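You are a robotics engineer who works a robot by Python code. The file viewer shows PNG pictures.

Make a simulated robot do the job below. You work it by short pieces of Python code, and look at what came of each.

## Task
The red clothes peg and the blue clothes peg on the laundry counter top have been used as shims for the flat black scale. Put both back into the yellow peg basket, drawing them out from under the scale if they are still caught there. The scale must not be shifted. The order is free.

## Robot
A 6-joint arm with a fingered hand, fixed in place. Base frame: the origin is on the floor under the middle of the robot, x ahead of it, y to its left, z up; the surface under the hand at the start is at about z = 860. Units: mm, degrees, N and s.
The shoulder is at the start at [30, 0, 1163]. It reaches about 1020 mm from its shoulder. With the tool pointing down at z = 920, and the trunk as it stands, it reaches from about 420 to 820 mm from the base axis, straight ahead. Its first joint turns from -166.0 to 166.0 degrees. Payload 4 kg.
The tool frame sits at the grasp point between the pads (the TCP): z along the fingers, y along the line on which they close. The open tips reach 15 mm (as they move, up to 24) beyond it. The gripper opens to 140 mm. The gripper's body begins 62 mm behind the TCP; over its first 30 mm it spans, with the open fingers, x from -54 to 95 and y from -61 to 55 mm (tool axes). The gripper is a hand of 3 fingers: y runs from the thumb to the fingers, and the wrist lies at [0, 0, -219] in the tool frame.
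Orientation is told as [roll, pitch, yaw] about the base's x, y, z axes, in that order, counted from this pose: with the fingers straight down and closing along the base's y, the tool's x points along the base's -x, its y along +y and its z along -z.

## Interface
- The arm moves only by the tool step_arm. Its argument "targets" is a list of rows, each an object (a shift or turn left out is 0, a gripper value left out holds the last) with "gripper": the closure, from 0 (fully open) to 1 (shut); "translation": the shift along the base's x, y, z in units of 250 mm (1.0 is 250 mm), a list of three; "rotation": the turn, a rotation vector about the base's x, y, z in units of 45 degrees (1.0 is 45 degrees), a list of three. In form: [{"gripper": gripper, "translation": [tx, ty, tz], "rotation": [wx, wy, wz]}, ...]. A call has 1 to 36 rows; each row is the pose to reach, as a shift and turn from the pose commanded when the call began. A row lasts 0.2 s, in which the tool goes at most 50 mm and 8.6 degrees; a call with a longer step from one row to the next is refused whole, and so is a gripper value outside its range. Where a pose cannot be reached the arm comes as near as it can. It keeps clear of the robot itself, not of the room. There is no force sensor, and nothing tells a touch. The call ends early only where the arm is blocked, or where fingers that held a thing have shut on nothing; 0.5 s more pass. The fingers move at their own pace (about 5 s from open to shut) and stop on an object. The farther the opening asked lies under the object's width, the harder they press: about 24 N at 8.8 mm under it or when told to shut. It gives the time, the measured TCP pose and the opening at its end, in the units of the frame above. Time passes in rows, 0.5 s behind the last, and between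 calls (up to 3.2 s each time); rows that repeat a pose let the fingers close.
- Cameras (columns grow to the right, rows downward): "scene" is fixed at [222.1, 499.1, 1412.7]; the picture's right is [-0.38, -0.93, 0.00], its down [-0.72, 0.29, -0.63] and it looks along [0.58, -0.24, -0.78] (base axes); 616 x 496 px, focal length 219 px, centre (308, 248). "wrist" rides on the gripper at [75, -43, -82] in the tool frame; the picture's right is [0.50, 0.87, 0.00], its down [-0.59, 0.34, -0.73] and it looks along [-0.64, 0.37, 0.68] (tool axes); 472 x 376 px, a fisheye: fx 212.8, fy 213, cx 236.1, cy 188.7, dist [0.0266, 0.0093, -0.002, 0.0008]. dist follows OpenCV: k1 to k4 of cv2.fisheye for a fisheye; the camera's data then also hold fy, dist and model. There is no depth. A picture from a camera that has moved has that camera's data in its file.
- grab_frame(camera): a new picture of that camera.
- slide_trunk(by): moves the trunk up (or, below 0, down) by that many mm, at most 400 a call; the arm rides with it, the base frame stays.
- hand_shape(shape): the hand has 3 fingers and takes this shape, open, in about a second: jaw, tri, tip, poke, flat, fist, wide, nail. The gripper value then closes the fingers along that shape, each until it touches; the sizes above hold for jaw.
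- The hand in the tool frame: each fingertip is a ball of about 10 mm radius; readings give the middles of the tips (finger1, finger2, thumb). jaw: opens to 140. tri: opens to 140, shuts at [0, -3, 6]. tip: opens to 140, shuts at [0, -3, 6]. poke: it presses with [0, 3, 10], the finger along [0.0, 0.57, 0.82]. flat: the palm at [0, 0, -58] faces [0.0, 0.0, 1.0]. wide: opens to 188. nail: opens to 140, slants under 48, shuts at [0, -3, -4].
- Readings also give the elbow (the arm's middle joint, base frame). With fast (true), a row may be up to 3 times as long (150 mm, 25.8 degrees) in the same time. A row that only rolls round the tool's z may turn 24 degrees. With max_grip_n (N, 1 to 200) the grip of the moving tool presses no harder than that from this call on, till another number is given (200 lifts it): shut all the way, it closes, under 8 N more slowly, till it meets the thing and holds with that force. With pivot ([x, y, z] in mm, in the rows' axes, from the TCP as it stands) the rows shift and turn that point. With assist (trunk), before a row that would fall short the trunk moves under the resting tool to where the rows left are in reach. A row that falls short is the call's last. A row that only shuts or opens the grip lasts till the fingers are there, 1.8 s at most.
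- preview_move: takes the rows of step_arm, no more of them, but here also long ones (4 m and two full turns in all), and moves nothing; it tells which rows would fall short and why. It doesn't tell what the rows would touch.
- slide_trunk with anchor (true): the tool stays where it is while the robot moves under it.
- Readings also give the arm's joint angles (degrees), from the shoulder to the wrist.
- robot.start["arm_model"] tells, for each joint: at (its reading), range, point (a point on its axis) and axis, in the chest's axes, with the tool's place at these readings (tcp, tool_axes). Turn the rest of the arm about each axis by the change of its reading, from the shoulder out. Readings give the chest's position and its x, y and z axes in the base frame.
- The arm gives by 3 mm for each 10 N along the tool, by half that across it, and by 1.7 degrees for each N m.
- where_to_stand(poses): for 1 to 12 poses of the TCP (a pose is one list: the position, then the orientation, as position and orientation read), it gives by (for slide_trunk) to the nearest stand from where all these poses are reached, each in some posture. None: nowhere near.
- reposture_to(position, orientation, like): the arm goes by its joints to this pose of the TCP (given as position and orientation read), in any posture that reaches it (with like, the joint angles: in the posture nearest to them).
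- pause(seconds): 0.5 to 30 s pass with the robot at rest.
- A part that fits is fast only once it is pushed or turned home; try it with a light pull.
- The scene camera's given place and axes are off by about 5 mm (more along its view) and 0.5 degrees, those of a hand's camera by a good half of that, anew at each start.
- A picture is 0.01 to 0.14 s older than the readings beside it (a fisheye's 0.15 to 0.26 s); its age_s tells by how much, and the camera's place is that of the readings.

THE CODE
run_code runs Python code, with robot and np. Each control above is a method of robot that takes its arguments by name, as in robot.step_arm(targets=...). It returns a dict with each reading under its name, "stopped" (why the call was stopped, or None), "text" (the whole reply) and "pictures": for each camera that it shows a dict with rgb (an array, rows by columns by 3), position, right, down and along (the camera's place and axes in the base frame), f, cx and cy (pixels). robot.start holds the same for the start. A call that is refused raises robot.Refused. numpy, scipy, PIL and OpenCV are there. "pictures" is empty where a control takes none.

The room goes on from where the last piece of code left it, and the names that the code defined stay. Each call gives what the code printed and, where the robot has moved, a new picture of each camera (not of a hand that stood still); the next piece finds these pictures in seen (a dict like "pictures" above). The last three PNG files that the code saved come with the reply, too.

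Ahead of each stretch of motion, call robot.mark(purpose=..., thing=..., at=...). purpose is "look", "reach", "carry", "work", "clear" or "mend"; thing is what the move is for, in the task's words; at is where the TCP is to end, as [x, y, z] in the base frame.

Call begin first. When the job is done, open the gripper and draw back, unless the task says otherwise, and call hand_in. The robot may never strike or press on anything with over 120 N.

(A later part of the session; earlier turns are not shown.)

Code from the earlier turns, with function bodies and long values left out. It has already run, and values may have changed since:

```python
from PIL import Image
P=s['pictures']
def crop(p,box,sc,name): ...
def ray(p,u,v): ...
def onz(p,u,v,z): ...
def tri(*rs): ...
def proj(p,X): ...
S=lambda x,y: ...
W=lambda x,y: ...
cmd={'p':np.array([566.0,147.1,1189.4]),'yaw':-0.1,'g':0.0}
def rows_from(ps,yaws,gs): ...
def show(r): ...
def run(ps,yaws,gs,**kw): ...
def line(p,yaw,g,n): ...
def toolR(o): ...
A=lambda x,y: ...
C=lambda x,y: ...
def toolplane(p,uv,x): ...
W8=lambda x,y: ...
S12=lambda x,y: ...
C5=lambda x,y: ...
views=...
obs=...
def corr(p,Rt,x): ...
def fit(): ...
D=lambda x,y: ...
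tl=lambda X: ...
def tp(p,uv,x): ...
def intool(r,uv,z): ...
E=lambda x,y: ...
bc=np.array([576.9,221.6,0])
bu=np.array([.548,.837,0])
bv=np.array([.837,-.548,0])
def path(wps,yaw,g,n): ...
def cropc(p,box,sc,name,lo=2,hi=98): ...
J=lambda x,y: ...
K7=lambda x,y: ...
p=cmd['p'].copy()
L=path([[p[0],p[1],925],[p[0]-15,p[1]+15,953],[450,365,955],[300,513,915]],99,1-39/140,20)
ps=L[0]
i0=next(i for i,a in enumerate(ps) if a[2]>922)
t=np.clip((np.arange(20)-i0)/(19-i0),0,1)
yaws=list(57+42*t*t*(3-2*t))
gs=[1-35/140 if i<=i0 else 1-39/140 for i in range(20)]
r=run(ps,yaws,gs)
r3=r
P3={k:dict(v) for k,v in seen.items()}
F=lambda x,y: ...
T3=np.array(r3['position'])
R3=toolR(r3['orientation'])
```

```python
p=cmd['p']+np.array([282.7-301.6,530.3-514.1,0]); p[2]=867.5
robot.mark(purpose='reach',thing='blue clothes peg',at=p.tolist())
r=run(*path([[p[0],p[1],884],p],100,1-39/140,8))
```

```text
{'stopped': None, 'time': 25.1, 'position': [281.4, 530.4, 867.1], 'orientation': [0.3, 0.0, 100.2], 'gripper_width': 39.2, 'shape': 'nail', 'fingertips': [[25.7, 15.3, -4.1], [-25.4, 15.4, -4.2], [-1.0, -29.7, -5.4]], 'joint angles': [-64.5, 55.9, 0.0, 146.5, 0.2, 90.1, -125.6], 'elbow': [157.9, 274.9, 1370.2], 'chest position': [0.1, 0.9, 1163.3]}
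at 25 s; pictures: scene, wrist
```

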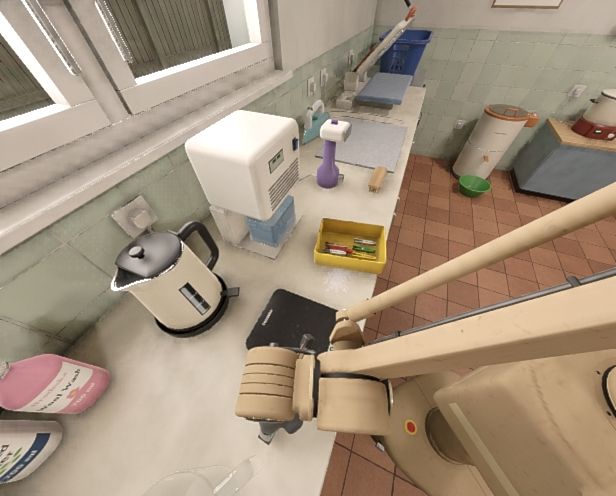

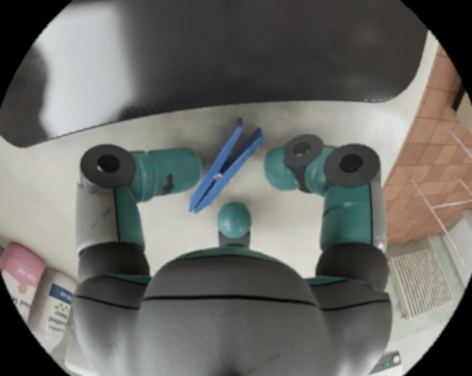

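```python
p=cmd['p'].copy()
r=run([p],[100],[1.0],max_grip_n=6)
if 12<r['gripper_width']<30:
    robot.mark(purpose='carry',thing='blue clothes peg',at=[p[0]+16,p[1]-16,915])
    ps=[p+np.array(a) for a in [(0,0,5),(0,0,13),(0,0,21),(2,-2,29),(6,-6,37),(12,-12,44),(16,-16,47.5)]]
    r=run(ps,[100]*7,[1]*7)
```

```text
{'stopped': None, 'time': 27.0, 'position': [281.4, 529.4, 868.0], 'orientation': [0.3, 0.1, 100.1], 'gripper_width': 17.4, 'shape': 'nail', 'fingertips': [[15.3, 9.5, -1.9], [-14.2, 8.4, -2.6], [-0.6, -21.5, -4.5]], 'joint angles': [-64.5, 55.7, 0.0, 146.4, 0.2, 90.2, -125.6], 'elbow': [158.2, 272.1, 1368.9], 'chest position': [-0.1, 0.7, 1163.3]}
{'stopped': None, 'time': 28.8, 'position': [296.5, 514.9, 913.9], 'orientation': [0.3, 0.0, 100.2], 'gripper_width': 16.2, 'shape': 'nail', 'fingertips': [[14.4, 8.9, -2.2], [-14.2, 8.4, -2.6], [0.2, -17.3, -5.2]], 'joint angles': [-62.5, 49.3, 0.0, 142.6, 0.2, 90.1, -127.7], 'elbow': [157.6, 243.4, 1399.8], 'chest position': [0.1, 0.9, 1163.3]}
at 29 s; pictures: scene, wrist
```

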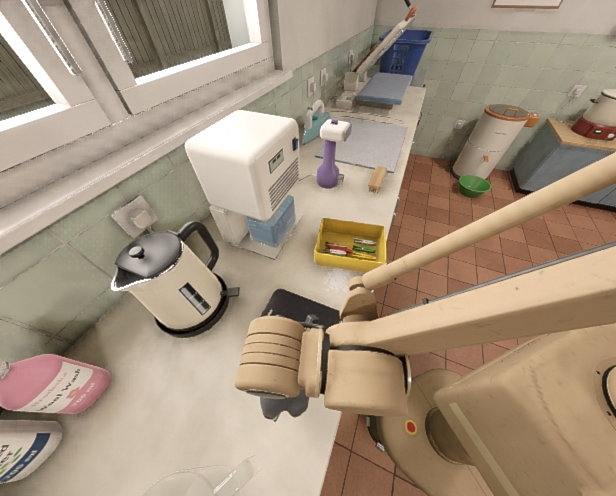

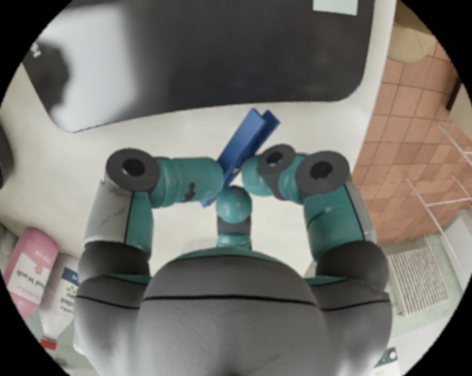

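```python
q=bc-19*bu+12*bv
robot.mark(purpose='carry',thing='blue clothes peg',at=[q[0],q[1],915])
p=cmd['p'].copy()
m1=p+0.35*(q-p); m1[2]=945
m2=p+0.88*(q-p); m2[2]=945
r=run(*path([m1,m2,[q[0],q[1],915]],117,1,18))
```

```text
{'stopped': None, 'time': 31.8, 'position': [512.3, 274.8, 944.0], 'orientation': [0.0, 0.3, 112.1], 'gripper_width': 16.2, 'shape': 'nail', 'fingertips': [[14.4, 8.9, -2.2], [-14.2, 8.4, -2.6], [0.2, -17.3, -5.2]], 'joint angles': [-29.7, 42.9, 0.0, 142.2, -0.3, 90.0, -172.4], 'elbow': [244.3, 123.6, 1428.8], 'chest position': [-0.1, 0.9, 1163.3]}
at 32 s; pictures: scene, wrist
```

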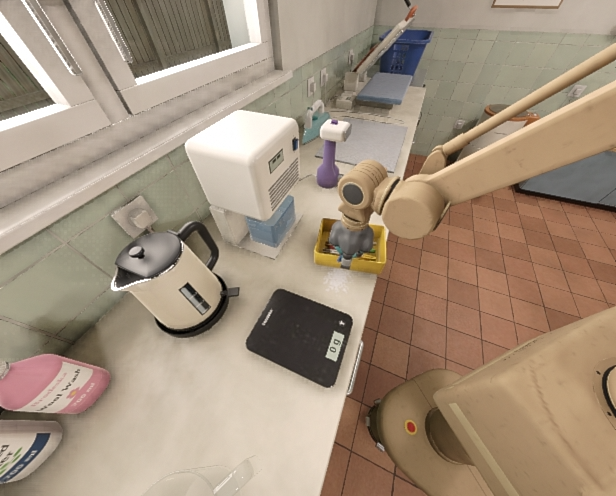

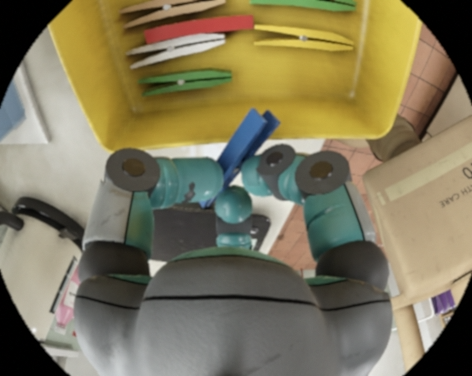

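```python
print(r['text'][:400])
pv=robot.preview_move(targets=[{'translation':[0,0,0],'rotation':[0,0,-10/45]}]); print(pv['text'])
tp_=np.array(r['fingertips'])
print(np.array(r['position'])+tp_@toolR([0,0,102.1]).T)
for uv in [(254,22),(146,36),(303,38)]:
    X=intool(r,uv,875)[0]; print(X,(X-bc)@bu,(X-bc)@bv)
for uv in [(108,148),(385,133),(250,137)]:
    X=intool(r,uv,920)[0]; print(X,(X-bc)@bu,(X-bc)@bv)
```

```text
time: 31.8
position: [512.3, 274.8, 944.0]
orientation: [0.0, 0.3, 112.1]
gripper_width: 16.2
shape: nail
fingertips: [[14.4, 8.9, -2.2], [-14.2, 8.4, -2.6], [0.2, -17.3, -5.2]]
joint angles: [-29.7, 42.9, 0.0, 142.2, -0.3, 90.0, -172.4]
elbow: [244.3, 123.6, 1428.8]
out of reach, approached as far as the arm can: row 13 (row 13: joint 6 at its end (1 is at the shoulder); short by 29.0 mm and 2.0 
every row is in reach
fingertips at the last pose, as now bent (base frame): [[505.0, 259.0, 947.0], [499.0, 287.0, 947.0], [528.0, 279.0, 950.0]]
[[506.6 258.9 946.2]
 [501.1 286.9 946.6]
 [529.3 278.2 949.2]]
[563.7 214.9 875. ] -12.813585165583293 -7.339791000968552
[604.8 275.1 875. ] 60.04705980191049 -5.907897113383708
[536.6 193.6 875. ] -45.56502604971975 -18.41372446309458
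[572.2 335.  920. ] 92.37998550787735 -66.08154734048149
[466.6 177.3 920. ] -97.50870974486847 -68.0361534619467
[516.1 256.1 920. ] -4.4327549985174475 -69.77691697648194
at 32 s; pictures: scene, wrist
```

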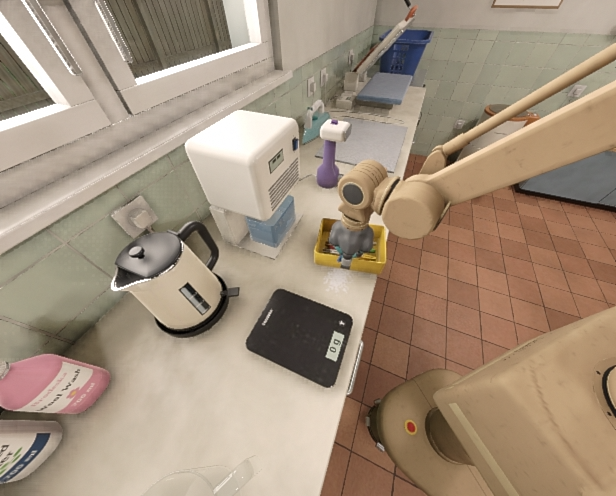

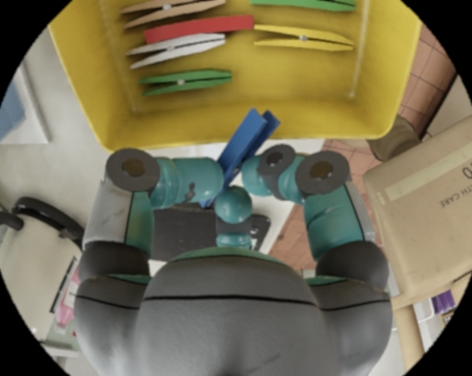

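```python
cmd.update(p=np.array([510.8,275.1,944.7]),yaw=112.0,g=1.0)
q=bc-23*bu-10*bv
m=q+0.2*(cmd['p']-q); m[2]=941
L=path([m,[q[0],q[1],915]],57,1,11)
pv=robot.preview_move(targets=rows_from(*L))['text']; print(pv)
if 'every row is in reach' in pv:
    robot.mark(purpose='carry',thing='blue clothes peg',at=[q[0],q[1],915])
    r=run(*L)
```

```text
every row is in reach
fingertips at the last pose, as now bent (base frame): [[541.0, 200.0, 918.0], [556.0, 224.0, 918.0], [570.0, 198.0, 921.0]]
{'stopped': None, 'time': 34.3, 'position': [557.2, 207.4, 914.0], 'orientation': [-0.1, 0.1, 57.2], 'gripper_width': 16.2, 'shape': 'nail', 'fingertips': [[14.4, 8.9, -2.2], [-14.2, 8.4, -2.6], [0.2, -17.3, -5.2]], 'joint angles': [-21.6, 47.8, 0.0, 144.3, -0.1, 90.0, -125.6], 'elbow': [278.8, 96.8, 1406.8], 'chest position': [0.3, 0.8, 1163.3]}
at 34 s; pictures: scene, wrist
```

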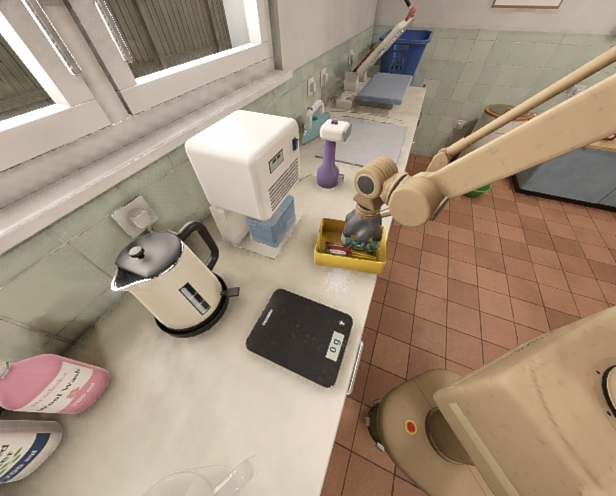

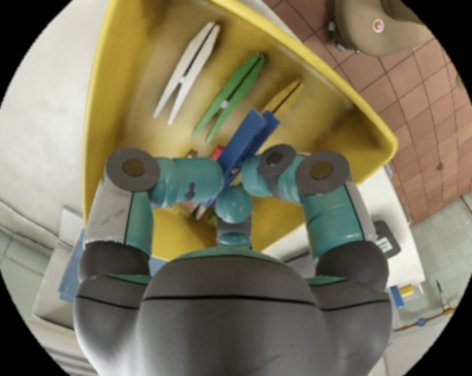

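```python
w=[intool(r,uv,920)[1] for uv in [(260,26),(320,72),(370,122),(91,100),(360,178)]]
print(np.array(w))
if min(a[0] for a in w[:3])>66:
    p=cmd['p'].copy(); p[2]=887
    robot.mark(purpose='carry',thing='blue clothes peg',at=p.tolist())
    r=run(*line(p,57,1,5))
    robot.mark(purpose='clear',thing='blue clothes peg',at=p.tolist())
    r=run([p],[57],[1-32/140])
```

```text
[[ 75.2 -30.4  -5.8]
 [ 74.   -2.1  -5.9]
 [ 72.1  34.2  -5.9]
 [ 19.3 -81.4  -5.8]
 [ 45.3  61.   -6. ]]
{'stopped': None, 'time': 35.5, 'position': [555.3, 209.1, 887.9], 'orientation': [-0.1, 0.1, 57.3], 'gripper_width': 16.4, 'shape': 'nail', 'fingertips': [[14.4, 8.9, -2.2], [-14.2, 8.4, -2.6], [-1.0, -18.5, -5.7]], 'joint angles': [-21.7, 51.3, 0.0, 147.5, -0.1, 90.0, -125.6], 'elbow': [291.1, 103.8, 1389.2], 'chest position': [0.3, 0.7, 1163.3]}
{'stopped': None, 'time': 36.5, 'position': [555.3, 209.2, 888.0], 'orientation': [-0.1, 0.1, 57.3], 'gripper_width': 31.7, 'shape': 'nail', 'fingertips': [[23.3, 13.0, -4.2], [-23.3, 13.7, -4.0], [0.0, -27.0, -4.1]], 'joint angles': [-21.7, 51.3, 0.0, 147.5, -0.1, 90.0, -125.6], 'elbow': [291.1, 103.8, 1389.2], 'chest position': [0.2, 0.7, 1163.3]}
at 37 s; pictures: scene, wrist
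```

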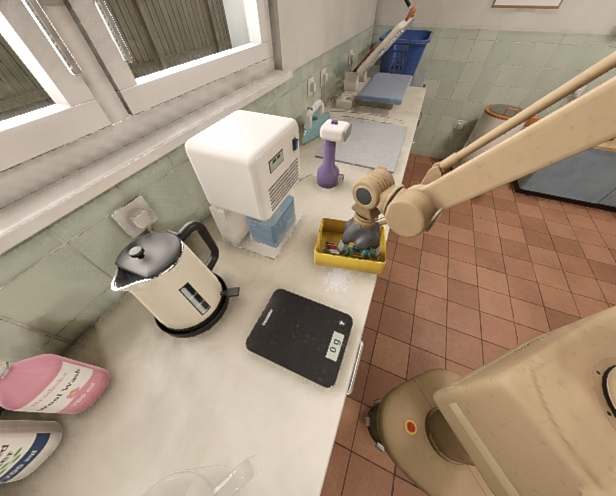

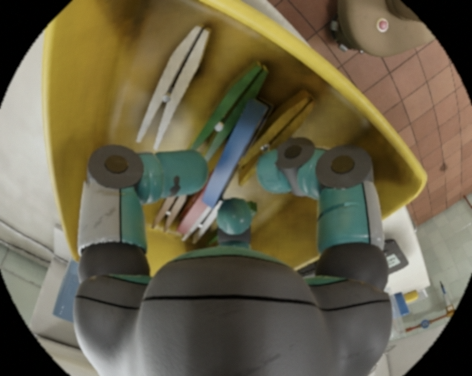

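```python
p=cmd['p'].copy(); p[2]=1090
ps,yaws,_=line(p,57,0,16)
gs=[1-32/140 if a[2]<940 else 0.0 for a in ps]
robot.mark(purpose='clear',thing='blue clothes peg',at=p.tolist())
r=run(ps,yaws,gs,max_grip_n=200)
```

```text
{'stopped': None, 'time': 40.3, 'position': [554.6, 207.1, 1089.5], 'orientation': [-0.1, 0.1, 57.3], 'gripper_width': 139.8, 'shape': 'nail', 'fingertips': [[68.3, 40.4, 5.7], [-68.7, 40.0, 5.9], [-0.1, -79.6, 5.2]], 'joint angles': [-21.6, 28.9, 0.0, 120.8, -0.1, 90.0, -125.7], 'elbow': [191.7, 66.1, 1484.3], 'chest position': [0.2, 0.7, 1163.3]}
at 40 s; pictures: scene, wrist
```

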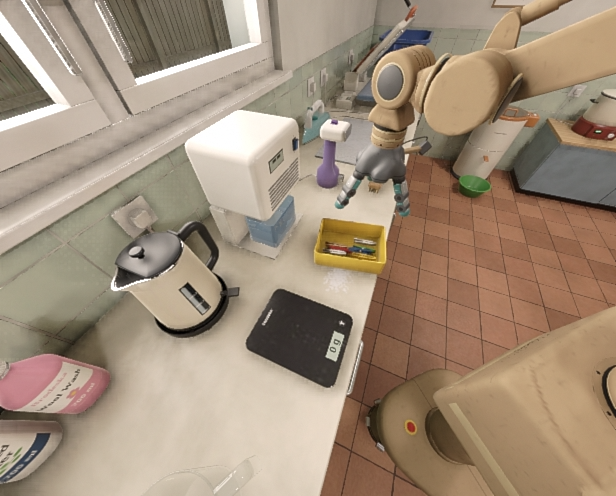

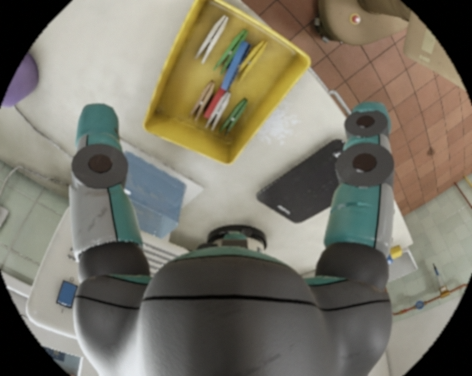

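```python
g=robot.grab_frame(camera='scene'); fs=g['pictures']['scene']; fw=robot.grab_frame(camera='wrist')['pictures']['wrist']
print(g.get('gripper_width'))
a=np.hstack([P['scene']['rgb'][200:496,140:410],fs['rgb'][200:496,140:410]])
Image.fromarray(a).resize((a.shape[1]*3,a.shape[0]*3),Image.BICUBIC).save('a.png')
d=np.abs(P['scene']['rgb'].astype(int)-fs['rgb'].astype(int))
Image.fromarray(np.clip(d*4,0,255).astype('uint8')).resize((1232,992)).save('b.png')
crop(fw,(110,0,370,200),4,'c.png')
```

```text
None
at 40 s; pictures: a.png, b.png, c.png
```

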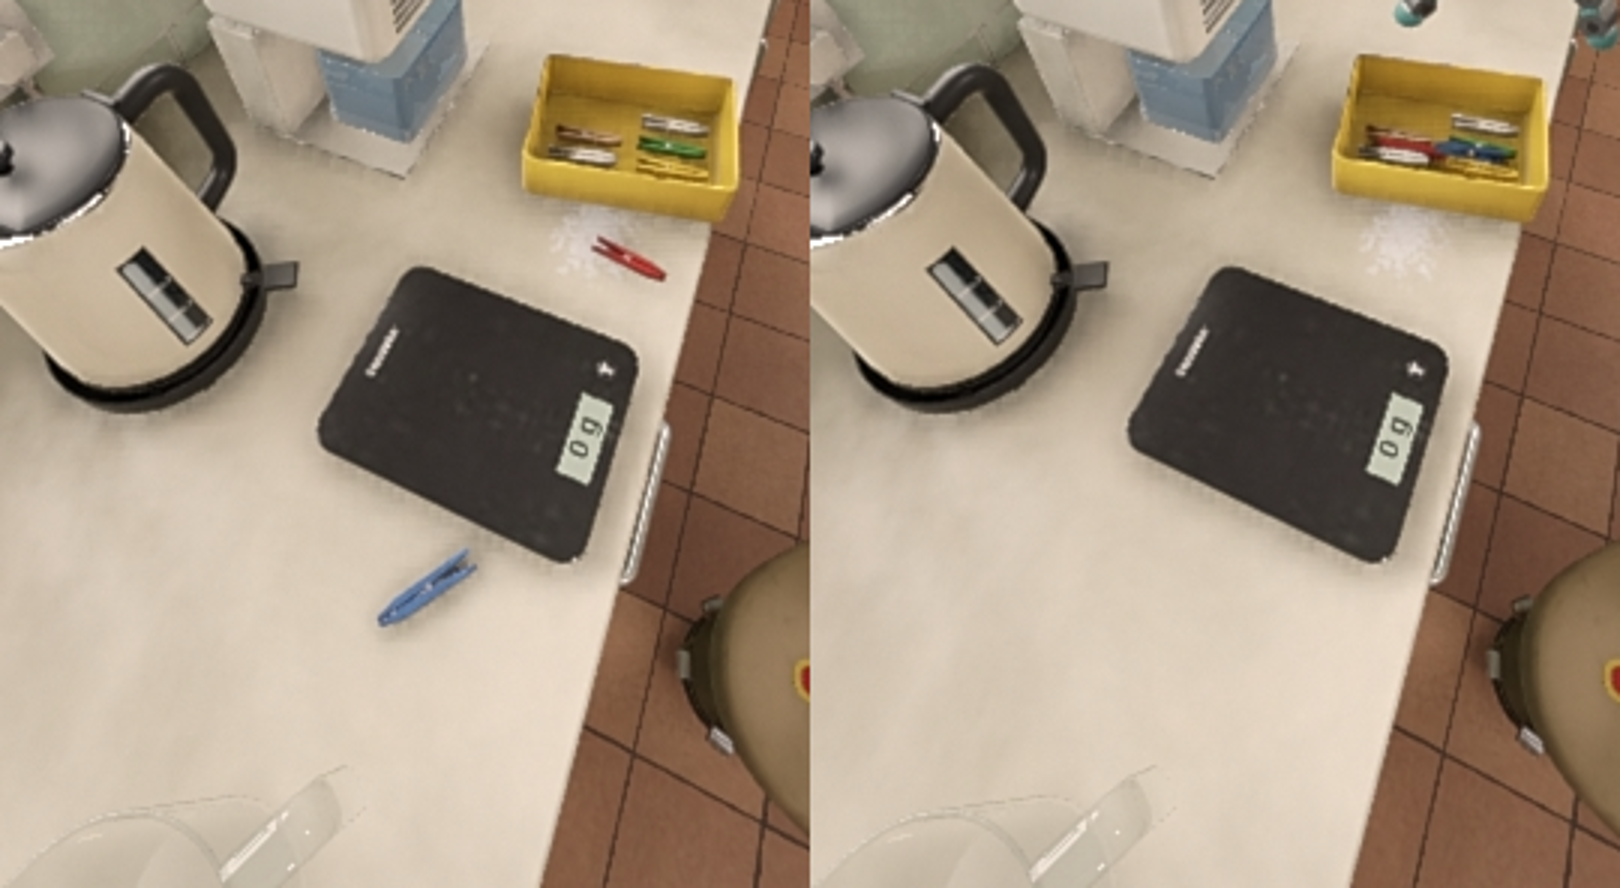

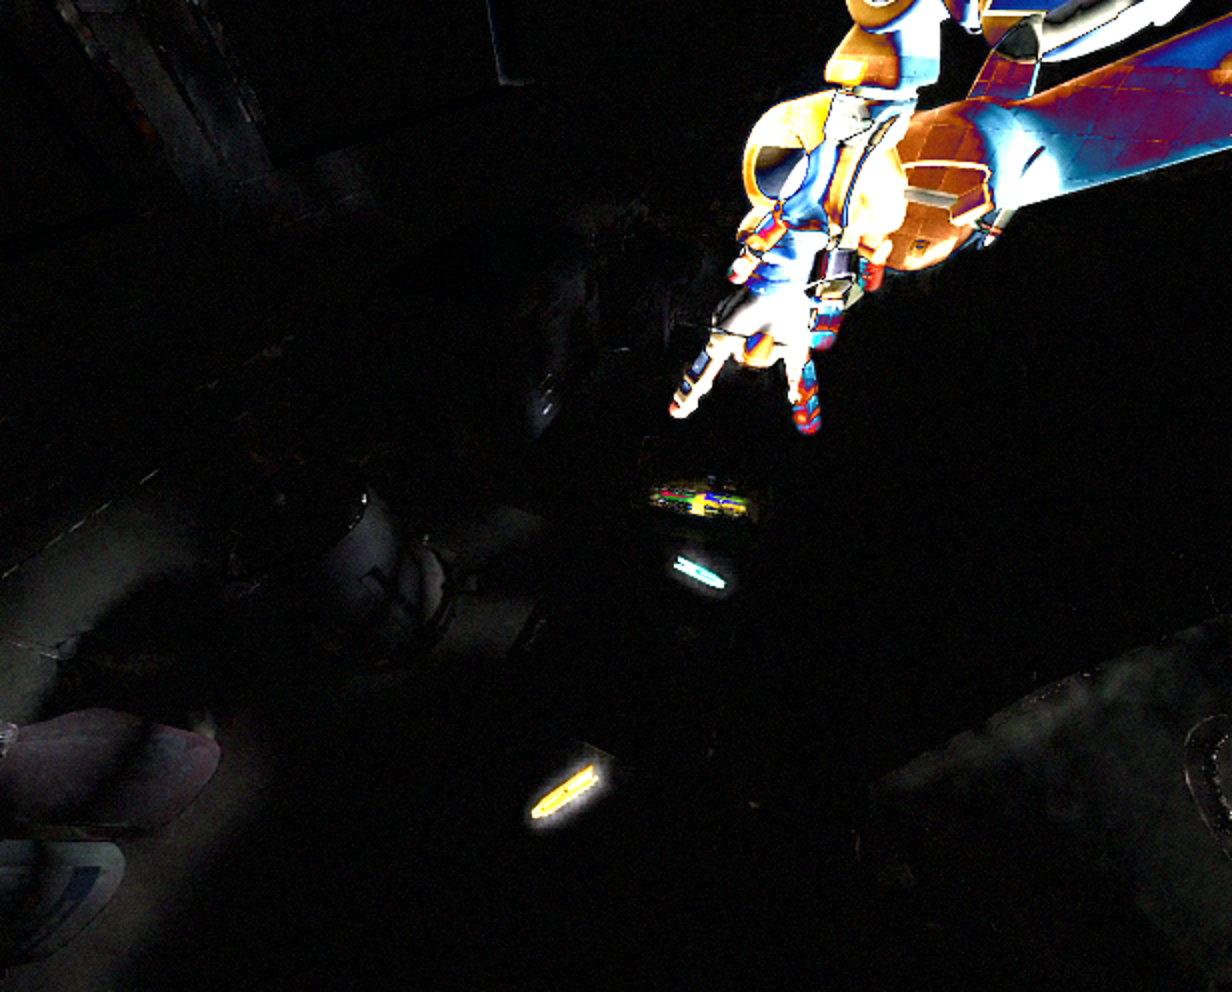

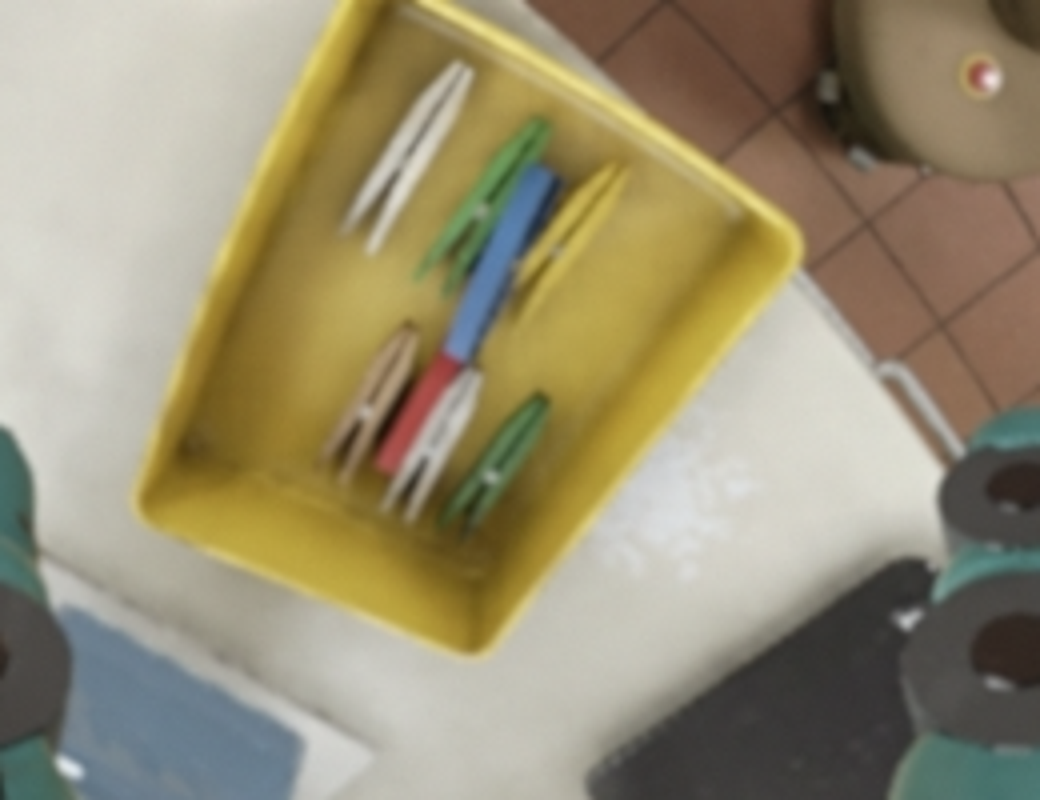

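Request:
hand_in()

```text
Handed in.
```

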